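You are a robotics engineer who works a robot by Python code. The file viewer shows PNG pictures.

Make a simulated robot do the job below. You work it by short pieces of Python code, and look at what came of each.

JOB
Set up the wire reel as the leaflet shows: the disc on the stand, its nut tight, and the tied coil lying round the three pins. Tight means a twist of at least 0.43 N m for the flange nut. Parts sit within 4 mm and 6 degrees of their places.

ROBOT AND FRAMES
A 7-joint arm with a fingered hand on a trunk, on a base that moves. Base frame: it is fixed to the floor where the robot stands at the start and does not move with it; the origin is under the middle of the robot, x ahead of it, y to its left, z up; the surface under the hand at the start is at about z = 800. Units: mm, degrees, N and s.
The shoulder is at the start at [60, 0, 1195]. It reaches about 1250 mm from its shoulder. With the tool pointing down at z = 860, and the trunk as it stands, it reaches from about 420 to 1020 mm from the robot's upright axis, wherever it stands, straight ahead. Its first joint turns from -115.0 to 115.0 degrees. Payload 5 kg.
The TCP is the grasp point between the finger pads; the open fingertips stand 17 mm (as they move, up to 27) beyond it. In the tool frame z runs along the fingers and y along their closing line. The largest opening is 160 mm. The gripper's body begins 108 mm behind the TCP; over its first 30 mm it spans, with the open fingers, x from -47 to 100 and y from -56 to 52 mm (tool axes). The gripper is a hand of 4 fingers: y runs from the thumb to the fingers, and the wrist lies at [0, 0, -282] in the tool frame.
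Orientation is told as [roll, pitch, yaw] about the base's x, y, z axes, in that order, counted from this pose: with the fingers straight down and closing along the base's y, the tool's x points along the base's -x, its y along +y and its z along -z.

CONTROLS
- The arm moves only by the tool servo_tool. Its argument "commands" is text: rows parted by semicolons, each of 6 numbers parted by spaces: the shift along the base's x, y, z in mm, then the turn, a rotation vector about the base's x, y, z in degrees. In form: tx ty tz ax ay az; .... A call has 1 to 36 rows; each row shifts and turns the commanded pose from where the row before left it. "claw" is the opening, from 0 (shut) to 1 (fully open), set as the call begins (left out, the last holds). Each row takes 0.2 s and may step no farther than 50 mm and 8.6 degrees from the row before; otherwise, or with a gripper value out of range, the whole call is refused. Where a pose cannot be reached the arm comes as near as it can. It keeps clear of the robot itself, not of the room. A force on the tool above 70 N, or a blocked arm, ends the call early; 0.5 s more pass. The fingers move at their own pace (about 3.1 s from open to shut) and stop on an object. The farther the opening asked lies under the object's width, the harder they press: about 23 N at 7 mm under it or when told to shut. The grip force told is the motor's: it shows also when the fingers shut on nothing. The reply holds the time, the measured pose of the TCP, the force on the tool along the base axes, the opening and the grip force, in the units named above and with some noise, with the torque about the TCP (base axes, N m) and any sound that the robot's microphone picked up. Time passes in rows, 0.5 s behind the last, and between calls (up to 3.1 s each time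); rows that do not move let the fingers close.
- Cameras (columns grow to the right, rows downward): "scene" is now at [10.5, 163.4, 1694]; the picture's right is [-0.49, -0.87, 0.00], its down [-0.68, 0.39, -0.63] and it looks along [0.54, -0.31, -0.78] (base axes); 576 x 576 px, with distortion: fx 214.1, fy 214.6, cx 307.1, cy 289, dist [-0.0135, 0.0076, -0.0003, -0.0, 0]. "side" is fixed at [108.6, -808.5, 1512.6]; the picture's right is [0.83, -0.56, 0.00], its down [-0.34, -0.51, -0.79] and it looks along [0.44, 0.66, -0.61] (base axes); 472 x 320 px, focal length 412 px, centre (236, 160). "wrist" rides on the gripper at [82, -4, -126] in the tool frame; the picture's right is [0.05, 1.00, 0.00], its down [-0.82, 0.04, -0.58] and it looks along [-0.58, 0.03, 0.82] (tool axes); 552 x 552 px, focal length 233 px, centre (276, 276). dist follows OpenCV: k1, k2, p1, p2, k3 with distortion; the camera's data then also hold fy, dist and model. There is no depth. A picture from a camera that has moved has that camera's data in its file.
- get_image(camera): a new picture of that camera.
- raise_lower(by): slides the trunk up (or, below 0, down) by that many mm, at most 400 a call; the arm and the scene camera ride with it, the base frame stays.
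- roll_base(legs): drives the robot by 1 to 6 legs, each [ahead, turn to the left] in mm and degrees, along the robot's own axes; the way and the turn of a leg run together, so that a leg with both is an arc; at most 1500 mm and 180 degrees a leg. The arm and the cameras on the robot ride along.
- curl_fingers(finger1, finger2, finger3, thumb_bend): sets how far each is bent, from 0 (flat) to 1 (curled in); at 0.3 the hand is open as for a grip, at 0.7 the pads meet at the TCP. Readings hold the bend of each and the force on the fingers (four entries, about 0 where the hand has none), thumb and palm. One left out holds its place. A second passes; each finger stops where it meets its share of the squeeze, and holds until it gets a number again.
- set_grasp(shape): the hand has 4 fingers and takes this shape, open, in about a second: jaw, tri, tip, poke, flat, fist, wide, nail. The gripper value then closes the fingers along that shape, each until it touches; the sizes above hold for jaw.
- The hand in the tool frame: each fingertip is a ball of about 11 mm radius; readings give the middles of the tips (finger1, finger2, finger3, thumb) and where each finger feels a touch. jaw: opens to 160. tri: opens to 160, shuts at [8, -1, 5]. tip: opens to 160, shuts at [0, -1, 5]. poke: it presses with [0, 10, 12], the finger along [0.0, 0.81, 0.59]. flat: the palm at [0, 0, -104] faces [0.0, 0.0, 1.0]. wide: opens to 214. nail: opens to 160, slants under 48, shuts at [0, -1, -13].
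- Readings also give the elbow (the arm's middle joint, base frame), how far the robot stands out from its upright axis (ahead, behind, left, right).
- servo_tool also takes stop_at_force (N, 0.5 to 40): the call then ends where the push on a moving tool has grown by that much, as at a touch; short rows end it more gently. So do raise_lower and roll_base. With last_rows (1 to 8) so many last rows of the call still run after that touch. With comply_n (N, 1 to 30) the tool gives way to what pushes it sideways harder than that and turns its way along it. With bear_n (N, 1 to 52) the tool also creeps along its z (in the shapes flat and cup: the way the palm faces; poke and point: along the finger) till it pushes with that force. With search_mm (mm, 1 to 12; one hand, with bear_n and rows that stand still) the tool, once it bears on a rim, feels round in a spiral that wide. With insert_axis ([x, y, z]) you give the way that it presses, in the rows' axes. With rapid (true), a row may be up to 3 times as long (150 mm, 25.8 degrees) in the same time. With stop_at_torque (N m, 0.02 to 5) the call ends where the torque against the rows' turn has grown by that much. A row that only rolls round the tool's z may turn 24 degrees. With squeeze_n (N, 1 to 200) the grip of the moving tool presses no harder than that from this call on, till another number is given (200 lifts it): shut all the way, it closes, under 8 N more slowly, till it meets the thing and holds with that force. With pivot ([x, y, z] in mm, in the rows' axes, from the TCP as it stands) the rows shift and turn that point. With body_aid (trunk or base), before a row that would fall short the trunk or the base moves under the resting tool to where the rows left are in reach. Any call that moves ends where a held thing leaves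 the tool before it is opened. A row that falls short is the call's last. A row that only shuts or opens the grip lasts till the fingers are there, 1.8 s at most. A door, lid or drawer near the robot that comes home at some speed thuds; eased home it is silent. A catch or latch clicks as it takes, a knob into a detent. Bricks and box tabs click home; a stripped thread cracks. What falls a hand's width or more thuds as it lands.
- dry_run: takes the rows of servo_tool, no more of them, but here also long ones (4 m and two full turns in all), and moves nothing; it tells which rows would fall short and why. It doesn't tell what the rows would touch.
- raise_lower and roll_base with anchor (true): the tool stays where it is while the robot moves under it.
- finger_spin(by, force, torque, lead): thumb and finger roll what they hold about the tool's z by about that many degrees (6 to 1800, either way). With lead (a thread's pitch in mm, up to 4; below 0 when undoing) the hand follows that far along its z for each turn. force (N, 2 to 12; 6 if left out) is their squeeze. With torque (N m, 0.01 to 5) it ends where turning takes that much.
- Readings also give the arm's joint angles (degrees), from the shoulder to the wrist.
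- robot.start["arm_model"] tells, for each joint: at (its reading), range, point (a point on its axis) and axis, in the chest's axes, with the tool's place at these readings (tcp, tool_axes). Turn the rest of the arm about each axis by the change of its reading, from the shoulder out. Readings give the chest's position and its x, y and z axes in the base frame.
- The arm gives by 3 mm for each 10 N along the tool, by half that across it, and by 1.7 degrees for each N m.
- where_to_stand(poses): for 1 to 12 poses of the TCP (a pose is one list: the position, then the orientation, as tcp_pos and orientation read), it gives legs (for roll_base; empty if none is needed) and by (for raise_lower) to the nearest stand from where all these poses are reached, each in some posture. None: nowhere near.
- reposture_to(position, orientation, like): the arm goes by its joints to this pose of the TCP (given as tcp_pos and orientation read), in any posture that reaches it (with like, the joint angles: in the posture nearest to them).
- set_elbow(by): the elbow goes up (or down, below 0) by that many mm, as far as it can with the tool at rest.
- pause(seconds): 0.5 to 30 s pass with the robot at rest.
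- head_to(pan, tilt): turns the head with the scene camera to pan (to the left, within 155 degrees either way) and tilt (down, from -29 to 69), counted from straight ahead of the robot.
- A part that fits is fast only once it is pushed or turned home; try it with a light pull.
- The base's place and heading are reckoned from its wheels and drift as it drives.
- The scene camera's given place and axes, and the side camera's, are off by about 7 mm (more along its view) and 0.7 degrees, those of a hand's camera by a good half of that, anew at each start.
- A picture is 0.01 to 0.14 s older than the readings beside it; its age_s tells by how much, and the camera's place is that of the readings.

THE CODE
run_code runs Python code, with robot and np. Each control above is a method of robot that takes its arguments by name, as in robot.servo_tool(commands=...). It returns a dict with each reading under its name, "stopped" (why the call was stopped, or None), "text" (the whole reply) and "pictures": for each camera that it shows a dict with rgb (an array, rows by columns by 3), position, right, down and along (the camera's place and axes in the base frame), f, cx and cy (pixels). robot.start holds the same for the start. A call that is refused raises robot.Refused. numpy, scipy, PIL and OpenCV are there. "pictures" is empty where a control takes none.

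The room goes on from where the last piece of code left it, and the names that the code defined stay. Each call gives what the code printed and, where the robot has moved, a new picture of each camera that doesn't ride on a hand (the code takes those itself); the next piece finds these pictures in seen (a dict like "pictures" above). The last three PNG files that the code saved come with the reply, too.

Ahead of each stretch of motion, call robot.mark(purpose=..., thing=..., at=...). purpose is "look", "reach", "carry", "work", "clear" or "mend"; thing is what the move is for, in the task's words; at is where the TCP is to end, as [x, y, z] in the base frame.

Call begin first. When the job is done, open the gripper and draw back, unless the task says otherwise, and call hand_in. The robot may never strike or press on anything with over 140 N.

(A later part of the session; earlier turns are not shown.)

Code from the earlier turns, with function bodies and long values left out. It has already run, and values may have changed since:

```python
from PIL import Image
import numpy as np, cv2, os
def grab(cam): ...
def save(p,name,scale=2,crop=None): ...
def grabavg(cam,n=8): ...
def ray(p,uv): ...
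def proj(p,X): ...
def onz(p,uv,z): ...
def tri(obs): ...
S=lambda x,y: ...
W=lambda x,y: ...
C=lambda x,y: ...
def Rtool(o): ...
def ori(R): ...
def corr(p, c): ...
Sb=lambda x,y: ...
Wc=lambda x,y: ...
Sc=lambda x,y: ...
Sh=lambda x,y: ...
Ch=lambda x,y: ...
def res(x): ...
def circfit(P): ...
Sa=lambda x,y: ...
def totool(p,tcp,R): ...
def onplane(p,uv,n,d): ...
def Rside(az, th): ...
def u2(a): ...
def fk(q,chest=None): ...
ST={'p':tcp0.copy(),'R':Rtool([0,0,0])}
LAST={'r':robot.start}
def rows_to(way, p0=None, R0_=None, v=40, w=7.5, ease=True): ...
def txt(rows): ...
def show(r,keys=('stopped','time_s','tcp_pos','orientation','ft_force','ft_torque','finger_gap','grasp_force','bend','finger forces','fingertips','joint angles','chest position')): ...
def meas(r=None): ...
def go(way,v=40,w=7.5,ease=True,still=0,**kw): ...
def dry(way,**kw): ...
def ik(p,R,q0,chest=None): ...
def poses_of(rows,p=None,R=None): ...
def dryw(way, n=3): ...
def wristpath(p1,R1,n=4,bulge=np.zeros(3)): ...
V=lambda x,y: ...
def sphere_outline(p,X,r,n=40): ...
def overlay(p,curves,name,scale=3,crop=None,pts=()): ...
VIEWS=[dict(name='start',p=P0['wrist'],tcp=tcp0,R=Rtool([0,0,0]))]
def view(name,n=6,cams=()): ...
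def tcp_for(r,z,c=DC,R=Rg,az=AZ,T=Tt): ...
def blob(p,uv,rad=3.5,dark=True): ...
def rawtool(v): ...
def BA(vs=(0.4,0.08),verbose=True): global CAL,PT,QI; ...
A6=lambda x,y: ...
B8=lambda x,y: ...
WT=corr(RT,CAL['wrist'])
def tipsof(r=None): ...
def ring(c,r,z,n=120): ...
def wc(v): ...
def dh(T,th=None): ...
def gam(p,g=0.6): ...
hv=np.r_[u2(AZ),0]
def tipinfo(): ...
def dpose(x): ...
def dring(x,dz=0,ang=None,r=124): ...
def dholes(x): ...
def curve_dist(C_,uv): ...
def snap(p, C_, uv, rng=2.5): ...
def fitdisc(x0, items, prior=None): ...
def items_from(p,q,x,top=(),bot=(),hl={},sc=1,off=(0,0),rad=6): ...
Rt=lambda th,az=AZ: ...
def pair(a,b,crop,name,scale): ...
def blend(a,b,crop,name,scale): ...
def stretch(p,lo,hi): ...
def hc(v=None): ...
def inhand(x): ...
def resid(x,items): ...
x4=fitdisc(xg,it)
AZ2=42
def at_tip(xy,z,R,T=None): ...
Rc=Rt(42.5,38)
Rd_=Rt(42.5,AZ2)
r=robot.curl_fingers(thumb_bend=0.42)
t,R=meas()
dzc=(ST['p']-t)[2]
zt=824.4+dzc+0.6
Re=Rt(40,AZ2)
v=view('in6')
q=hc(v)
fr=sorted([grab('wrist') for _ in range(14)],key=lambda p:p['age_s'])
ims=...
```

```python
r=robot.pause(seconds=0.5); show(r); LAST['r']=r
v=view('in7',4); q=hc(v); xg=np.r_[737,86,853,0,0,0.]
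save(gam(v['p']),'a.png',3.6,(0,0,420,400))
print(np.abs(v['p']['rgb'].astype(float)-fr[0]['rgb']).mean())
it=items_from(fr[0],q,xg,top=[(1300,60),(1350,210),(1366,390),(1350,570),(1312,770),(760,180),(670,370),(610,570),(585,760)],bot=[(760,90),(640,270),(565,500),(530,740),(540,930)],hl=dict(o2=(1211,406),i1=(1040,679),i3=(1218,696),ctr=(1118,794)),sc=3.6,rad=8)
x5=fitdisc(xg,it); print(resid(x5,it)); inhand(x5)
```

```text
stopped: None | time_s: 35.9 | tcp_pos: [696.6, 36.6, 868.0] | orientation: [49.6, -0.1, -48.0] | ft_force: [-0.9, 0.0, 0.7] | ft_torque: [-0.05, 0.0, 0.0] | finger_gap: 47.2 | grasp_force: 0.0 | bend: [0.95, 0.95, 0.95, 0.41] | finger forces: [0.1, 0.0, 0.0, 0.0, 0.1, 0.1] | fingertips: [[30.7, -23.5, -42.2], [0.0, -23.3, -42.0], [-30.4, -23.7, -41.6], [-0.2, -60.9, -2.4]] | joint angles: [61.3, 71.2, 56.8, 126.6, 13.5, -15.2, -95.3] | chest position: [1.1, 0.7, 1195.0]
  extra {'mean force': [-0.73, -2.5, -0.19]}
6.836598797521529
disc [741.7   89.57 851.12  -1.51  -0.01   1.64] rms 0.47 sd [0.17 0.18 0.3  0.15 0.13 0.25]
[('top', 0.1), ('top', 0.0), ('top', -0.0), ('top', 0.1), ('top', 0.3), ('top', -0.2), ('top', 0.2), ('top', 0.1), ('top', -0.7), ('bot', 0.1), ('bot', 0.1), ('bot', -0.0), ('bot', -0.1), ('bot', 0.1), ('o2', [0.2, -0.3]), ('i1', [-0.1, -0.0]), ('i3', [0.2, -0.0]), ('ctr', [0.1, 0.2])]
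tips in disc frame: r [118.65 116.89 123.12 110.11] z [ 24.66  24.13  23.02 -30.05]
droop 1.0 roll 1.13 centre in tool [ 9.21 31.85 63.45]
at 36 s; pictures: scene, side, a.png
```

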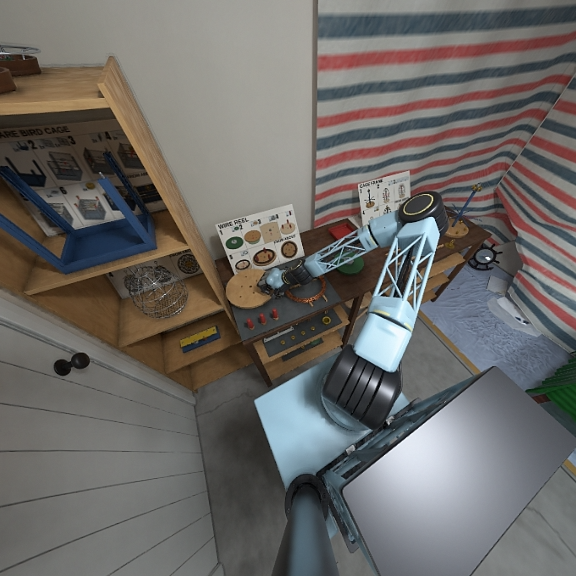

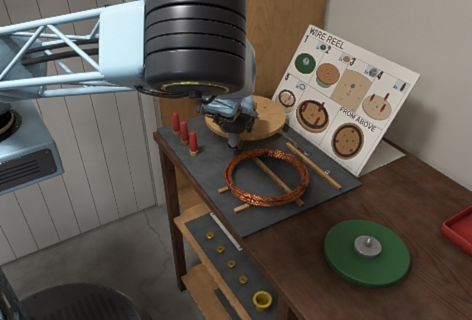

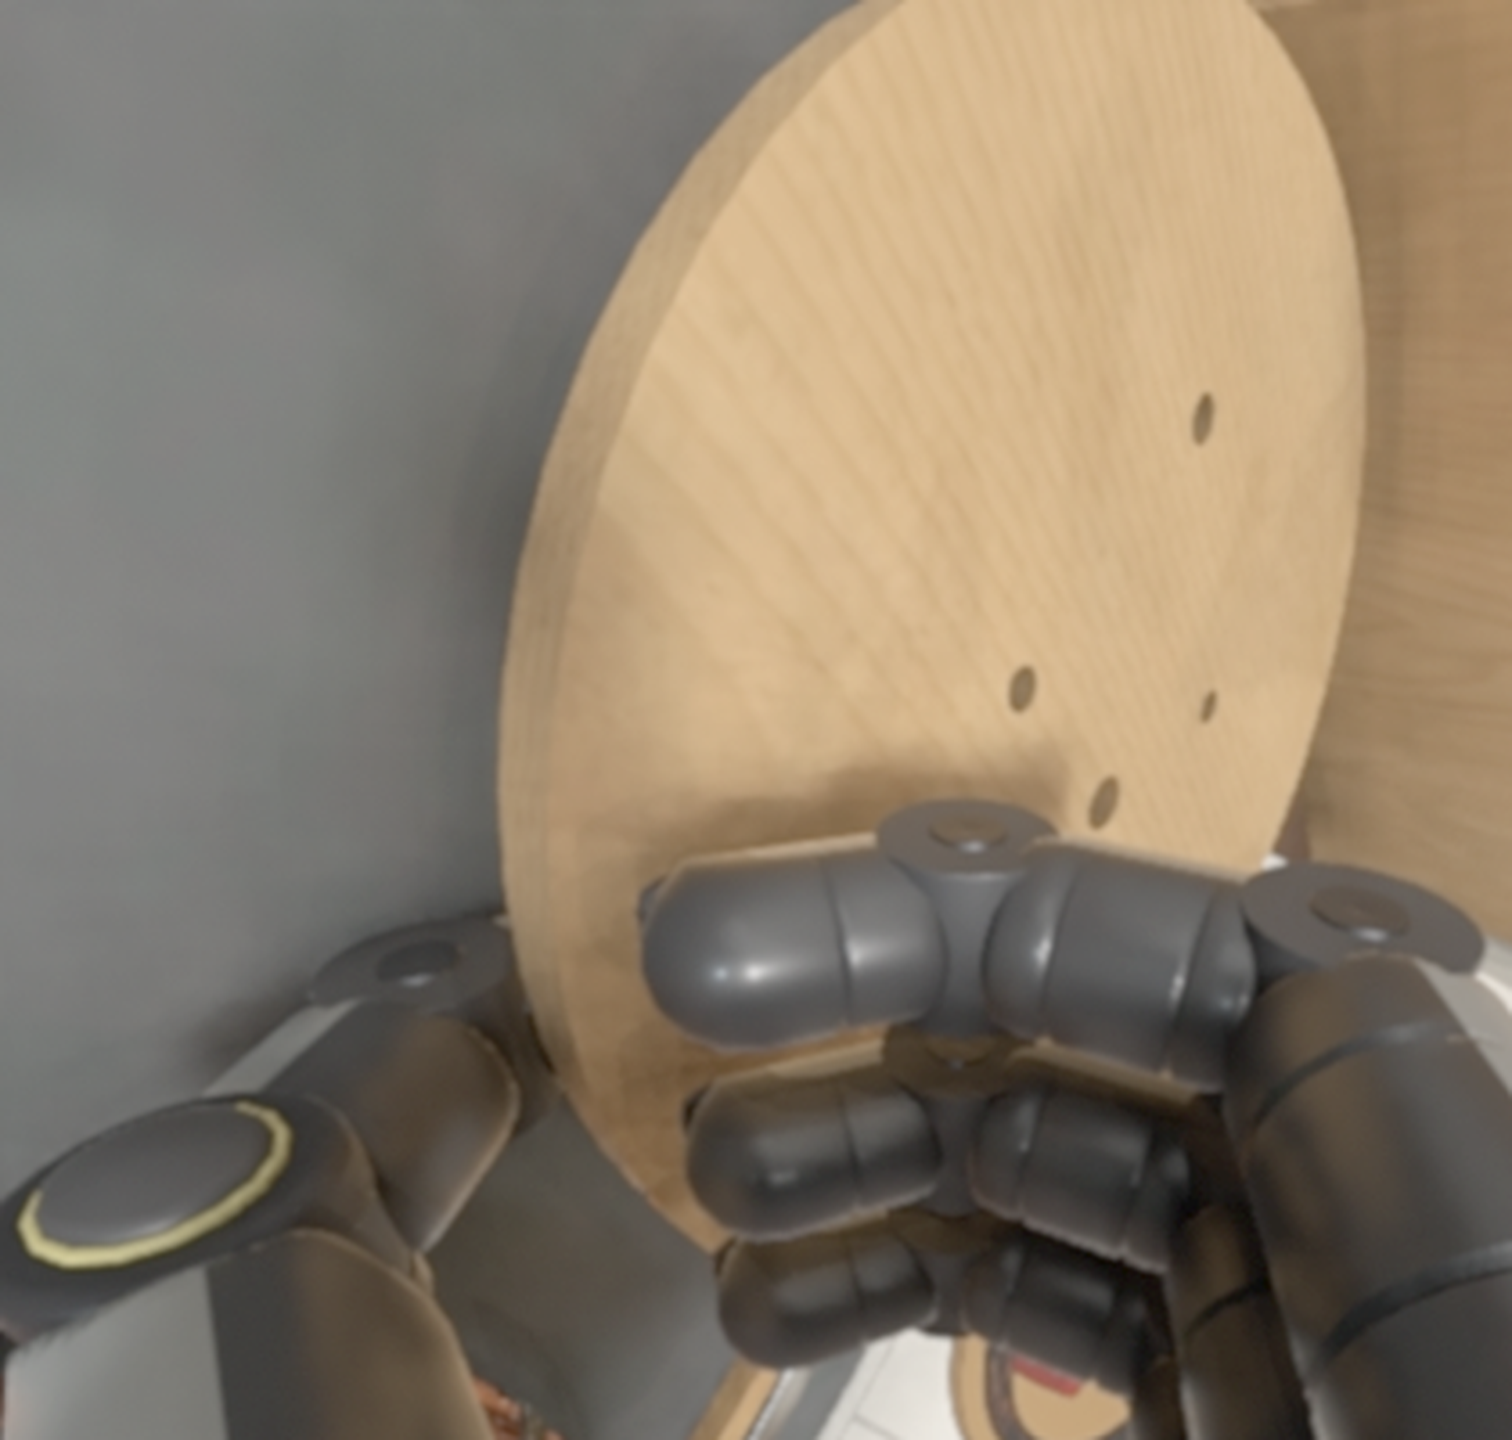

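```python
Tt=np.array([0,-60.9,-2.4]); Tw=ST['p']+ST['R']@Tt; print(Tw)
Rf=Rt(38,37); Rh=Rt(25,35)
robot.mark(purpose='mend',thing='disc: draw back to grip anew',at=[610,5,905])
go([(at_tip(Tw[:2]+[-6,-2],Tw[2]+1.5,Re),Re),(at_tip([640,4],Tw[2]+1.5,Rt(40,40)),Rt(40,40)),(at_tip([622,2],Tw[2]+5,Rf),Rf),(at_tip([606,-1],Tw[2]+22,Rf),Rf)],v=9,w=2)
go([(np.array([606,0,892.]),Rh)],v=6,w=2,claw=0.27,still=3)
v=view('jaw',4)
overlay(gam(v['p']),[sphere_outline(WT,t,11) for t in tipsof()],'a.png',2.7)
```

```text
[665.93   6.63 823.21]
stopped: None | time_s: 38.2 | tcp_pos: [636.5, 21.1, 892.1] | orientation: [51.8, -0.3, -53.0] | ft_force: [-0.6, -1.0, 0.5] | ft_torque: [-0.02, -0.04, 0.02] | finger_gap: 47.1 | grasp_force: 0.0 | bend: [0.95, 0.95, 0.95, 0.39] | finger forces: [0.1, 0.0, 0.1, 0.0, 0.0, 0.1] | fingertips: [[30.7, -23.5, -42.2], [0.0, -23.3, -42.0], [-30.4, -23.7, -41.6], [-0.1, -59.0, -0.1]] | joint angles: [69.5, 72.1, 59.6, 137.1, 9.8, -23.9, -92.8] | chest position: [0.9, 0.7, 1195.0]
  extra {"joints allow a turn about the tool's z of": [130.0, -230.0]}
stopped: None | time_s: 41.0 | tcp_pos: [606.0, 0.3, 891.6] | orientation: [64.7, 0.0, -55.2] | ft_force: [-0.3, -0.4, 0.0] | ft_torque: [-0.03, 0.01, -0.01] | finger_gap: 43.4 | grasp_force: 0.1 | bend: [0.59, 0.6, 0.59, 0.59] | finger forces: [0.0, 0.1, 0.0, 0.0, 0.0, 0.0] | fingertips: [[30.0, 32.6, 6.1], [-0.6, 32.1, 6.2], [-30.4, 31.8, 6.2], [0.1, -34.5, 4.0]] | joint angles: [84.0, 87.9, 59.8, 140.3, -6.3, -23.6, -96.7] | chest position: [0.4, 0.2, 1191.5]
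  extra {'mean force': [0.03, -0.17, -0.07], "joints allow a turn about the tool's z of": [100.0, -200.0]}
at 41 s; pictures: scene, side, a.png
```

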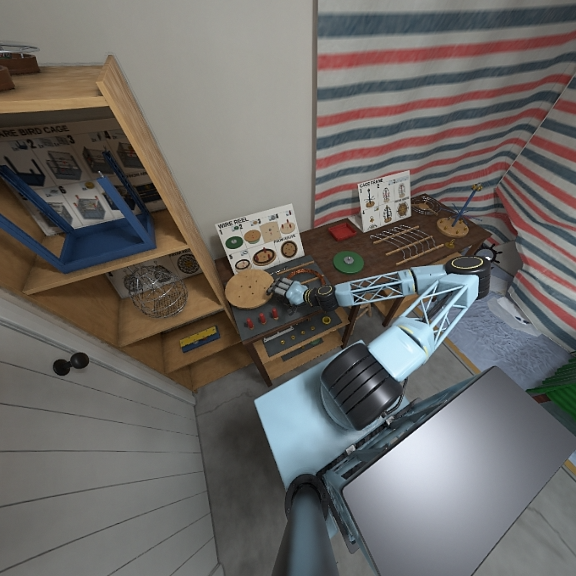

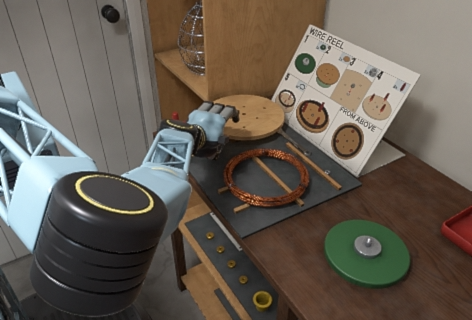

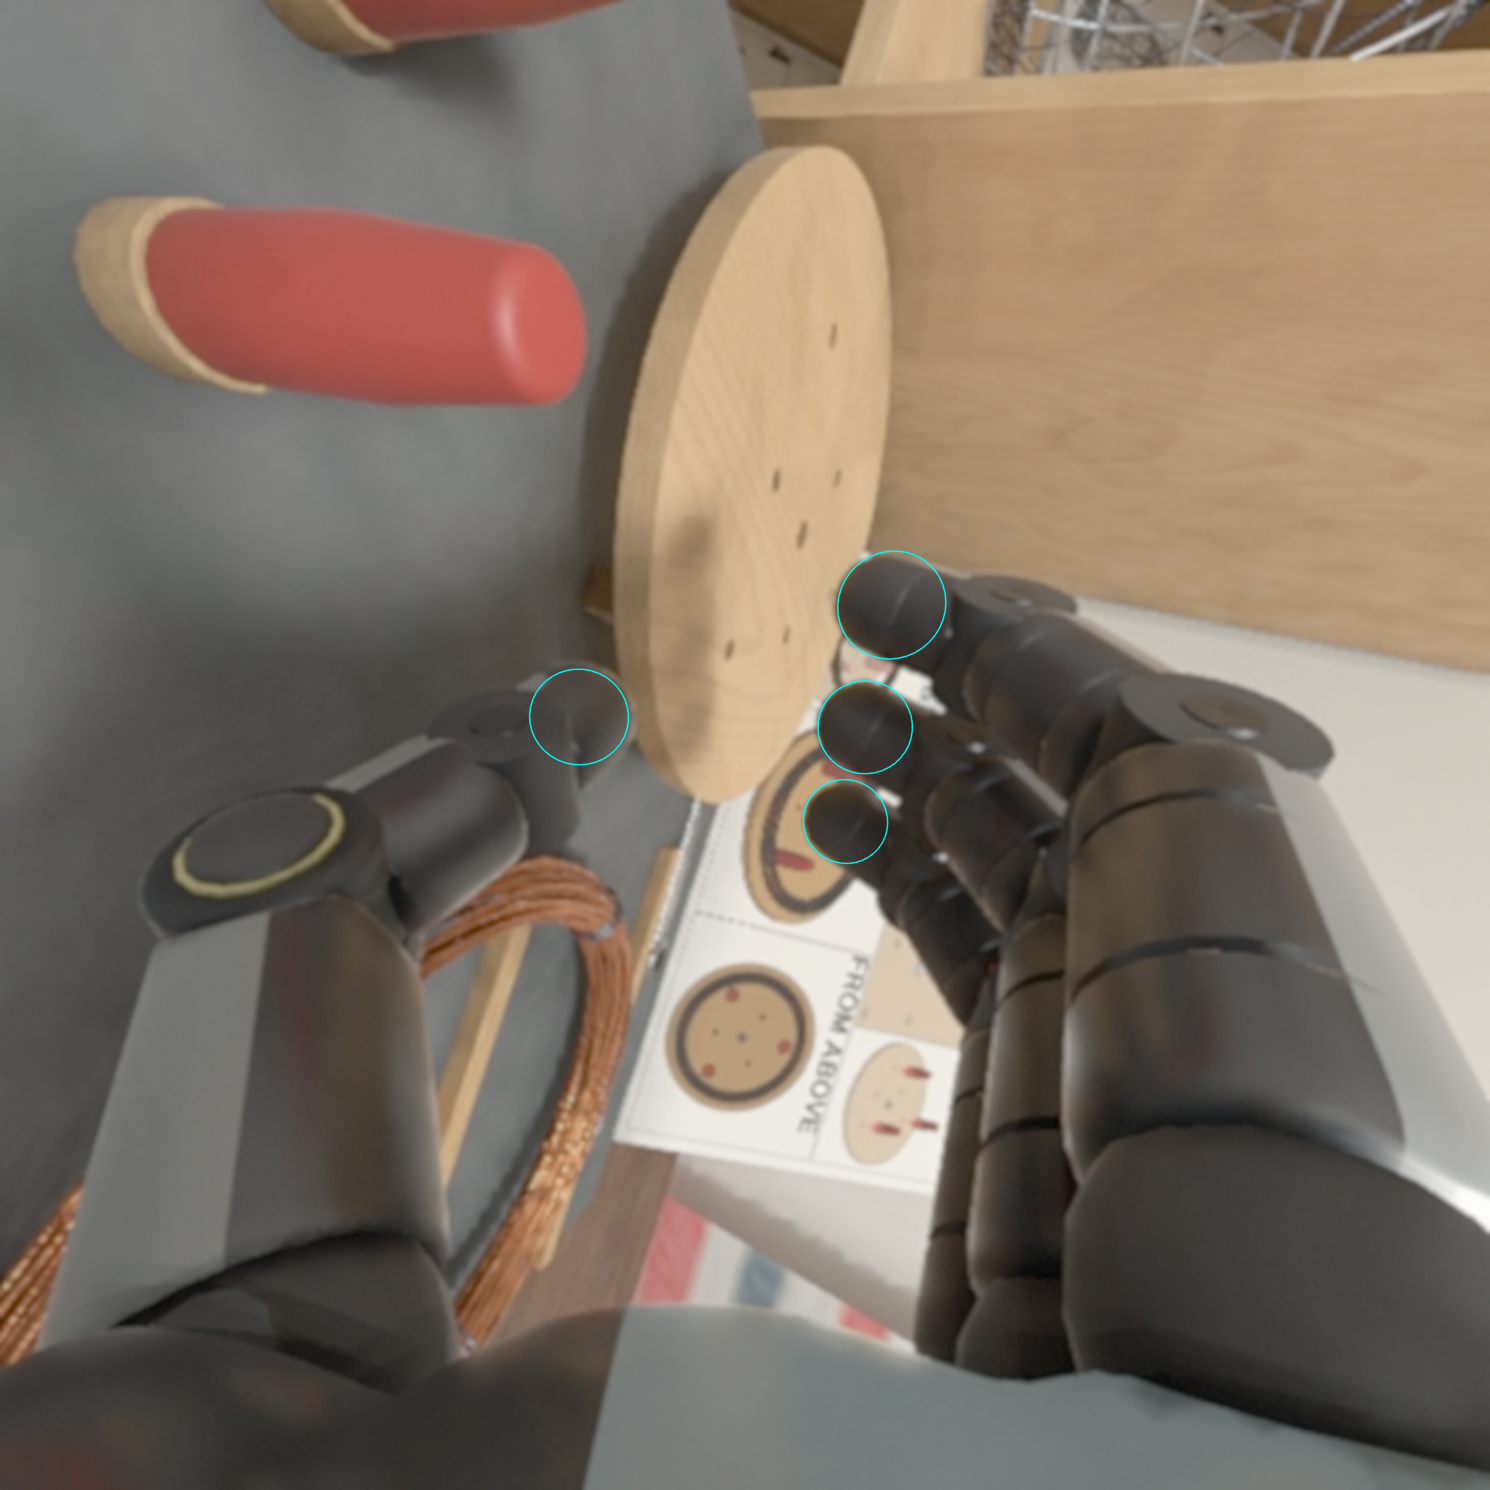

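```python
v=VIEWS[-1]; q=hc(v); G=lambda x,y:np.array([x,y])/2.7
print('thumb',[onplane(WT,G(*u),[1,0,0],x) for u,x in [((497,718),12.5),((258,845),14)]],'f1',[onplane(WT,G(*u),[1,0,0],x) for u,x in [((1010,597),41.5),((1225,710),43)]])
print('rest corner',onz(q,G(587,608),809.3),onz(q,G(590,565),809.3))
xg=np.r_[740,88,850,0,0,0.]
it=items_from(v['p'],q,xg,top=[(818,146),(868,195),(891,330),(884,480),(808,705),(715,802),(670,760),(652,640),(660,470),(720,260)],bot=[(700,215),(640,370),(615,560)],hl=dict(o2=(832,335),i1=(776,480),i3=(838,477),ctr=(802,534),o1=(729,650),i2=(786,636)),sc=2.7,rad=5.5)
x6=fitdisc(xg,it); print(resid(x6,it))
Tt=np.array([0,-34.5,4]); Rp=Rt(48,30)
robot.mark(purpose='mend',thing='disc: draw it forward on its rest',at=[float(a) for a in at_tip([651,78],862,Rp)])
go([(at_tip([625,15],878,Rt(33,34)),Rt(33,34)),(at_tip([680,65],882,Rt(46,31)),Rt(46,31)),(at_tip([697,82],868,Rp),Rp)],v=20,w=4)
go([(at_tip([697,82],855,Rp),Rp)],v=1.6,ease=False,stop_at_force=4)
tipinfo()
```

```text
thumb [array([ 12.5 , -44.55, -16.79]), array([ 14.  , -65.66, -54.06])] f1 [array([ 41.5 ,  46.86, -15.97]), array([ 43.  ,  59.57, -53.75])]
rest corner [657.11  25.27 809.3 ] [652.14  38.9  809.3 ]
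disc [736.91  88.91 849.05   0.04   0.    -2.61] rms 0.44 sd [0.44 0.28 0.24 0.12 0.13 0.42]
[('top', 0.1), ('top', 0.1), ('top', 0.1), ('top', 0.2), ('top', -0.3), ('top', 0.2), ('top', -0.2), ('top', 0.0), ('top', 0.1), ('top', -0.2), ('bot', 0.1), ('bot', 0.1), ('bot', 0.0), ('o2', [0.2, -0.3]), ('i1', [-0.0, -0.3]), ('i3', [0.2, 0.2]), ('ctr', [-0.0, 0.0]), ('o1', [-0.2, 0.5]), ('i2', [-0.0, -0.1])]
stopped: None | time_s: 43.4 | tcp_pos: [717.3, 94.9, 892.5] | orientation: [41.7, 0.0, -60.0] | ft_force: [-0.2, -0.5, -0.5] | ft_torque: [0.0, 0.02, 0.02] | finger_gap: 43.8 | grasp_force: 0.0 | bend: [0.59, 0.59, 0.59, 0.59] | finger forces: [0.0, 0.0, 0.1, 0.0, 0.1, 0.0] | fingertips: [[30.0, 32.6, 6.1], [-0.6, 32.1, 6.2], [-30.4, 31.8, 6.2], [0.1, -34.5, 4.0]] | joint angles: [47.9, 62.8, 57.4, 127.6, 33.1, -28.7, -89.2] | chest position: [0.8, -1.3, 1195.6]
  extra {"joints allow a turn about the tool's z of": [140.0, -250.0]}
stopped: stopped in row 7: the force on the tool changed by as much as was asked; the commanded pose now lies on the row's line, as far along as the tool got | time_s: 45.3 | tcp_pos: [715.8, 92.7, 886.9] | orientation: [41.7, -0.1, -60.0] | ft_force: [1.8, 0.3, 2.7] | ft_torque: [-0.01, 0.0, 0.03] | finger_gap: 43.1 | grasp_force: 0.1 | bend: [0.59, 0.59, 0.59, 0.6] | finger forces: [0.1, 0.0, 0.1, 0.0, 2.7, 0.0] | fingertips: [[30.0, 32.6, 6.1], [-0.6, 32.1, 6.2], [-30.4, 31.8, 6.2], [0.2, -33.1, 3.2]] | joint angles: [47.7, 63.3, 57.1, 127.5, 32.4, -29.0, -89.0] | chest position: [0.9, -1.3, 1195.6]
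  extra {'touch': [None, None, None, [1.9, -37.8, 17.6]], "joints allow a turn about the tool's z of": [140.0, -250.0], 'stopped in row 7': "the force on the tool changed by as much as was asked; the commanded pose now lies on the row's line, as far along as the tool got"}
tips world [[725.4, 132.9, 904.0], [740.4, 106.3, 903.6], [755.1, 80.3, 903.5], [696.2, 81.5, 862.5]] r [51.64 25.8  22.8  36.2 ]
at 45 s; pictures: scene, side
```

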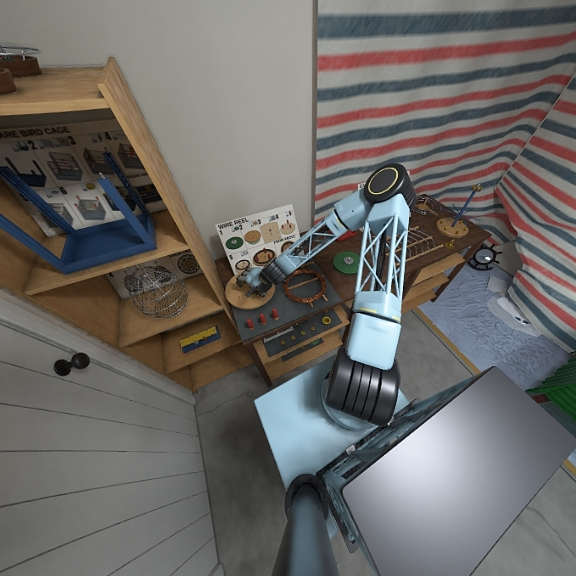

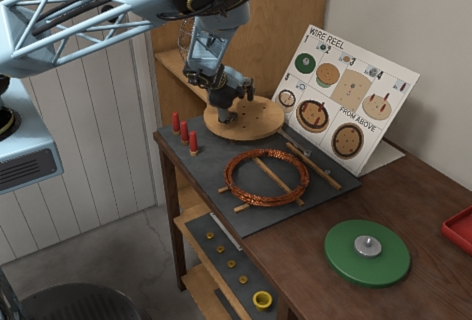

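```python
sA=grabavg('side',4)
p=ST['p'].copy()
go([(p+[-1,0,-2.2],None),(p+[-16,-2,-2.2],None)],v=4,stop_at_force=14)
sB=grabavg('side',4); blend(sA,sB,(150,80,380,260),'a.png',6)
```

```text
stopped: None | time_s: 47.0 | tcp_pos: [702.0, 91.9, 887.2] | orientation: [42.0, -0.2, -59.9] | ft_force: [3.0, 1.8, 7.9] | ft_torque: [-0.01, -0.05, -0.01] | finger_gap: 42.6 | grasp_force: 0.1 | bend: [0.59, 0.59, 0.59, 0.6] | finger forces: [0.0, 0.1, 0.1, 0.0, 6.8, 0.0] | fingertips: [[30.0, 32.6, 6.1], [-0.6, 32.1, 6.2], [-30.4, 31.8, 6.2], [0.2, -33.1, 3.2]] | joint angles: [48.9, 63.6, 57.5, 129.6, 30.7, -30.5, -88.0] | chest position: [0.8, -1.2, 1195.6]
  extra {'touch': [None, None, None, [2.2, -36.0, 18.9]], "joints allow a turn about the tool's z of": [140.0, -250.0]}
at 47 s; pictures: scene, side, a.png
```

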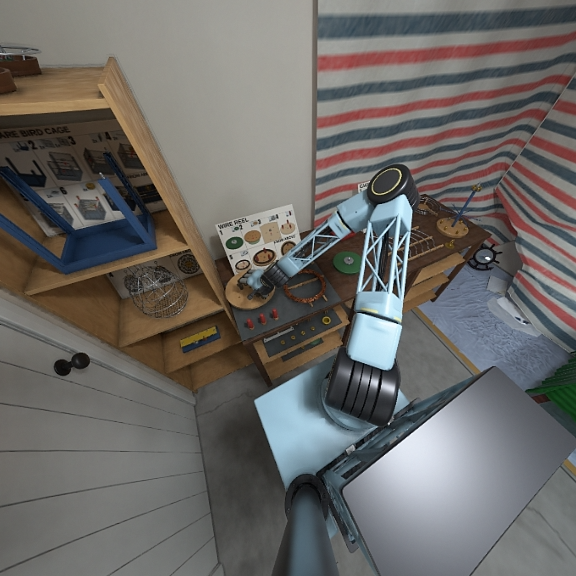

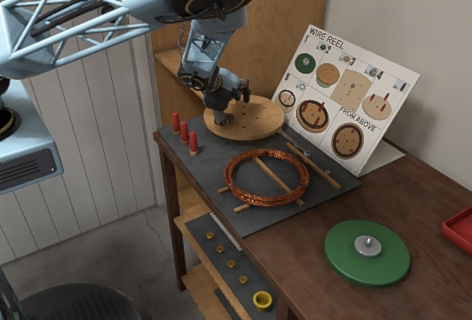

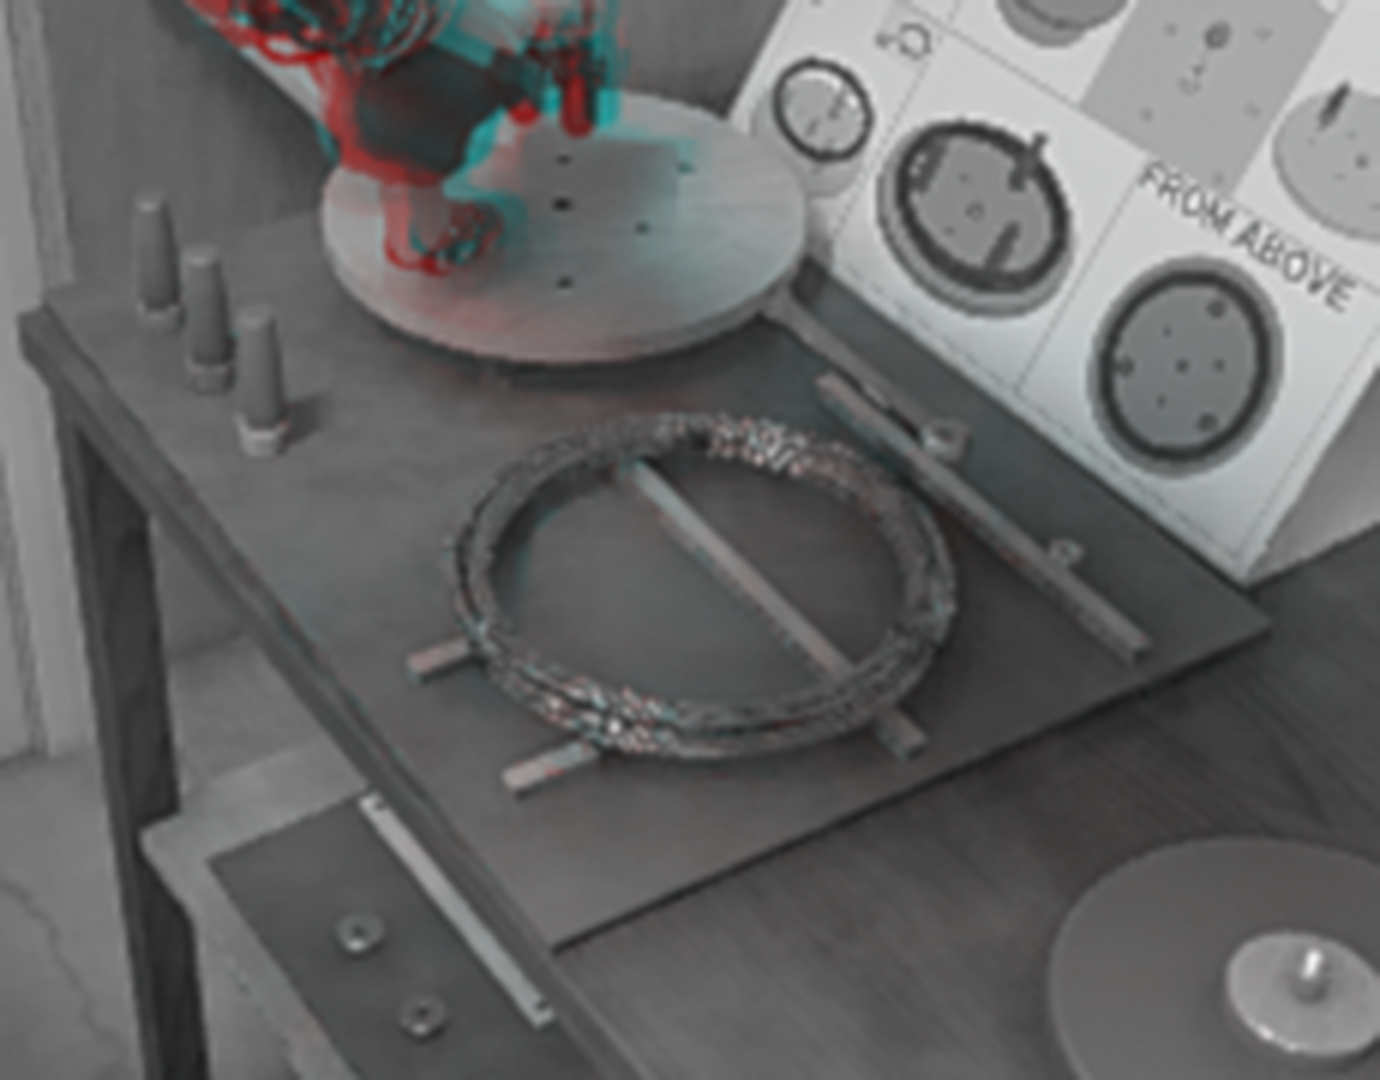

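```python
Tw=ST['p']+ST['R']@Tt; print(Tw); Rq=Rt(30,28)
go([(at_tip(Tw[:2]+[1,0],858.6,Rt(38,29)),Rt(38,29)),(at_tip(Tw[:2]+[1,0],856.2,Rq),Rq),(at_tip(Tw[:2]+[-14,-2],856.2,Rq),Rq)],v=4,w=3,stop_at_force=14)
tipinfo()
sB=grabavg('side',4); sc3=grabavg('scene',4); blend(sA,sB,(150,80,380,260),'a.png',5)
v=view('drag',3); q=hc(v)
overlay(gam(v['p']),[proj(q,dring(x6))],'b.png',2.2,pts=[proj(q,h) for h in dholes(x6).values()])
```

```text
[679.82  79.11 858.76]
stopped: None | time_s: 49.9 | tcp_pos: [680.4, 82.7, 890.3] | orientation: [60.2, -0.3, -62.1] | ft_force: [4.6, 1.1, 11.6] | ft_torque: [-0.13, 0.07, 0.05] | finger_gap: 41.7 | grasp_force: 0.1 | bend: [0.59, 0.59, 0.59, 0.6] | finger forces: [0.1, 0.0, 0.0, 0.0, 11.4, 0.1] | fingertips: [[30.0, 32.6, 6.1], [-0.6, 32.1, 6.2], [-30.4, 31.8, 6.2], [0.2, -32.0, 4.0]] | joint angles: [62.2, 83.1, 61.8, 136.6, 2.2, -43.3, -85.9] | chest position: [-0.5, -0.0, 1190.4]
  extra {'touch': [None, None, None, [-0.6, -42.8, 8.9]], "joints allow a turn about the tool's z of": [70.0, -240.0]}
tips world [[685.3, 119.4, 915.4], [699.5, 92.3, 915.1], [713.3, 65.9, 915.0], [669.4, 76.9, 860.5]] r [60.27 34.54 24.82 63.16]
at 50 s; pictures: scene, side, a.png, b.png
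```

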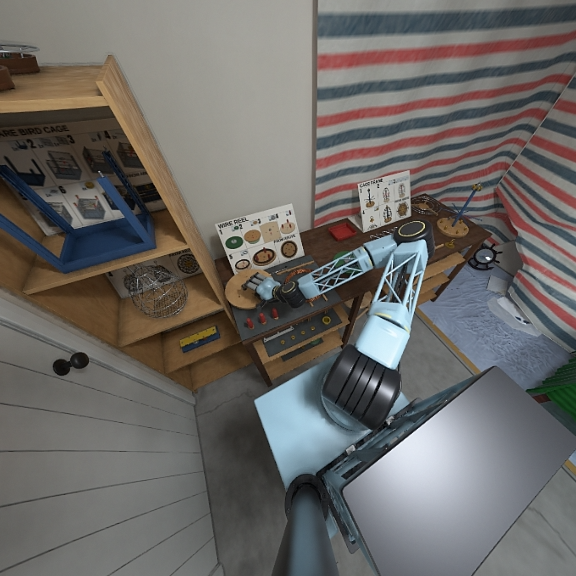

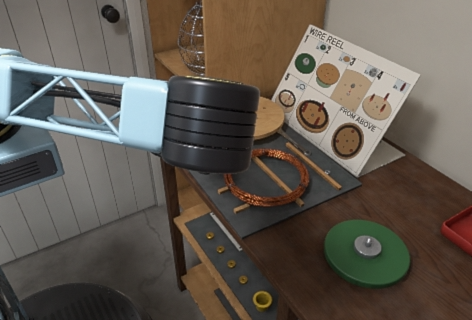

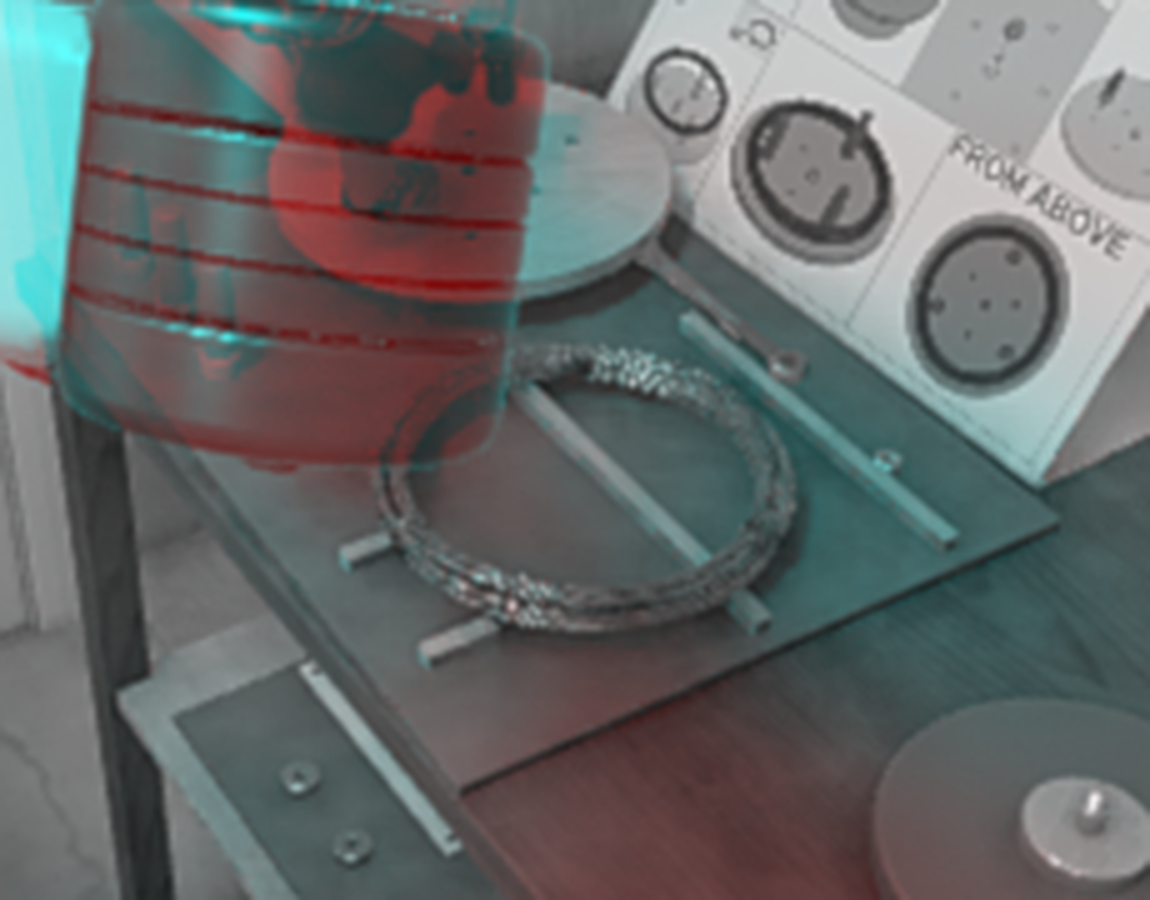

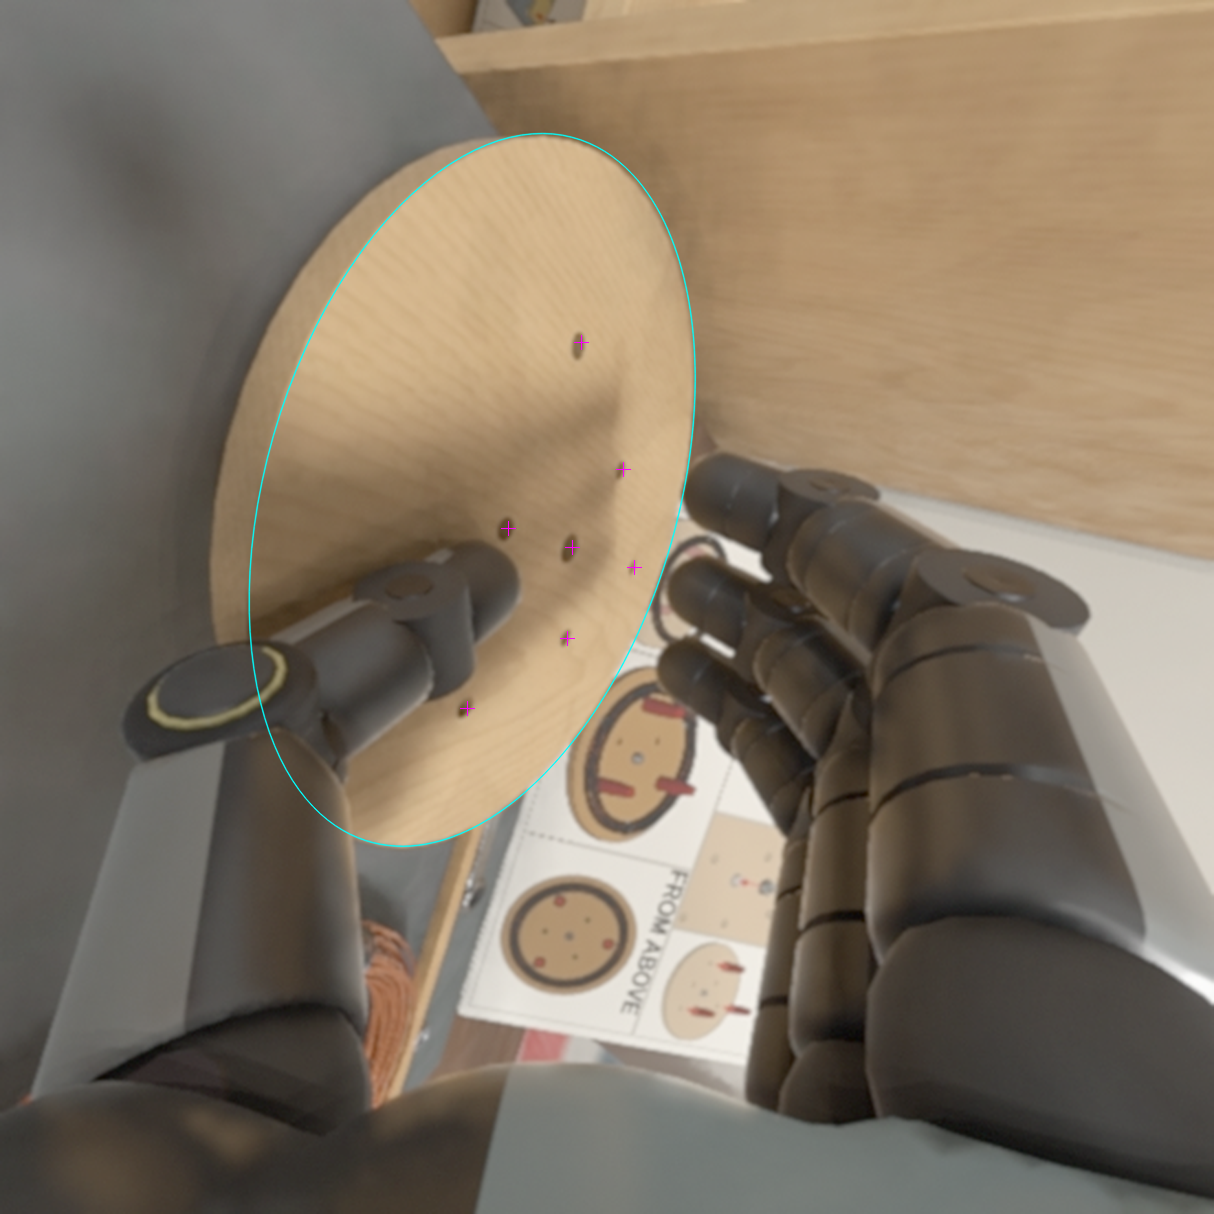

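```python
vj=[w for w in VIEWS if w['name']=='jaw'][0]; qj=hc(vj)
print('pin1',circfit([onz(qj,G(*u),809.3) for u in [(110,198),(85,215),(75,255),(95,310),(140,355),(190,382)]]),onz(qj,G(540,325),883))
save(stretch(vj['p'],0,110),'b.png',14,(200,190,260,250))
AZ=37; hv=np.r_[u2(AZ),0]; Rg=Rt(29,AZ); TIP=np.array([654,60.]); pre=TIP-55*u2(AZ)
robot.mark(purpose='reach',thing='disc',at=[float(a) for a in at_tip(TIP,823.5,Rg)])
go([(at_tip([662,72],870,Rt(30,29)),Rt(30,29)),(at_tip([622,38],872,Rt(29,35)),Rt(29,35)),(at_tip(pre+[-3,-2],850,Rg),Rg),(at_tip(pre,828,Rg),Rg)],v=14,w=3)
go([(at_tip(pre,818,Rg),Rg)],v=1.1,ease=False,stop_at_force=2)
tipinfo()
v=view('pre6',3); q=hc(v)
overlay(gam(v['p']),[sphere_outline(WT,t,r_) for t,r_ in zip(tipsof(),[11,11,11,12.2])]+[proj(q,dring(x6)),proj(q,dring(x6,-12))],'a.png',3.6,(0,0,420,400))
```

```text
pin1 (array([533.4,  42.7]), np.float64(12.0), array([-0.1,  0. ,  0.1,  0.1, -0.3,  0.2])) [530.82  41.45 883.  ]
stopped: None | time_s: 52.6 | tcp_pos: [621.9, 36.0, 858.5] | orientation: [61.2, -0.1, -53.2] | ft_force: [-0.2, -0.8, 0.2] | ft_torque: [0.01, 0.05, -0.03] | finger_gap: 44.3 | grasp_force: 0.0 | bend: [0.59, 0.59, 0.59, 0.59] | finger forces: [0.0, 0.0, 0.0, 0.0, 0.0, 0.0] | fingertips: [[30.0, 32.6, 6.1], [-0.6, 32.1, 6.2], [-30.4, 31.8, 6.2], [-0.3, -35.2, 4.1]] | joint angles: [74.5, 85.8, 56.4, 137.5, -8.8, -27.2, -90.6] | chest position: [-0.9, 1.1, 1194.5]
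  extra {"joints allow a turn about the tool's z of": [100.0, -220.0]}
stopped: stopped in row 8: the force on the tool changed by as much as was asked; the commanded pose now lies on the row's line, as far along as the tool got | time_s: 54.7 | tcp_pos: [622.3, 38.1, 853.9] | orientation: [61.0, 0.0, -53.3] | ft_force: [0.1, 0.1, 0.6] | ft_torque: [-0.03, 0.07, -0.02] | finger_gap: 44.0 | grasp_force: 0.1 | bend: [0.59, 0.59, 0.59, 0.59] | finger forces: [0.0, 0.1, 0.0, 0.1, 0.6, 0.1] | fingertips: [[30.0, 32.6, 6.1], [-0.6, 32.1, 6.2], [-30.4, 31.8, 6.2], [0.4, -34.1, 4.5]] | joint angles: [74.3, 86.2, 56.0, 137.3, -9.1, -27.3, -90.6] | chest position: [-0.9, 1.0, 1194.5]
  extra {'touch': [None, None, None, [-0.2, -77.6, -46.5]], "joints allow a turn about the tool's z of": [100.0, -220.0], 'stopped in row 8': "the force on the tool changed by as much as was asked; the commanded pose now lies on the row's line, as far along as the tool got"}
tips world [[621.3, 74.8, 879.5], [639.5, 50.2, 879.0], [657.2, 26.2, 878.7], [612.0, 30.9, 821.9]] r [111.26  98.1   93.49 130.7 ]
at 55 s; pictures: scene, side, b.png, a.png
```

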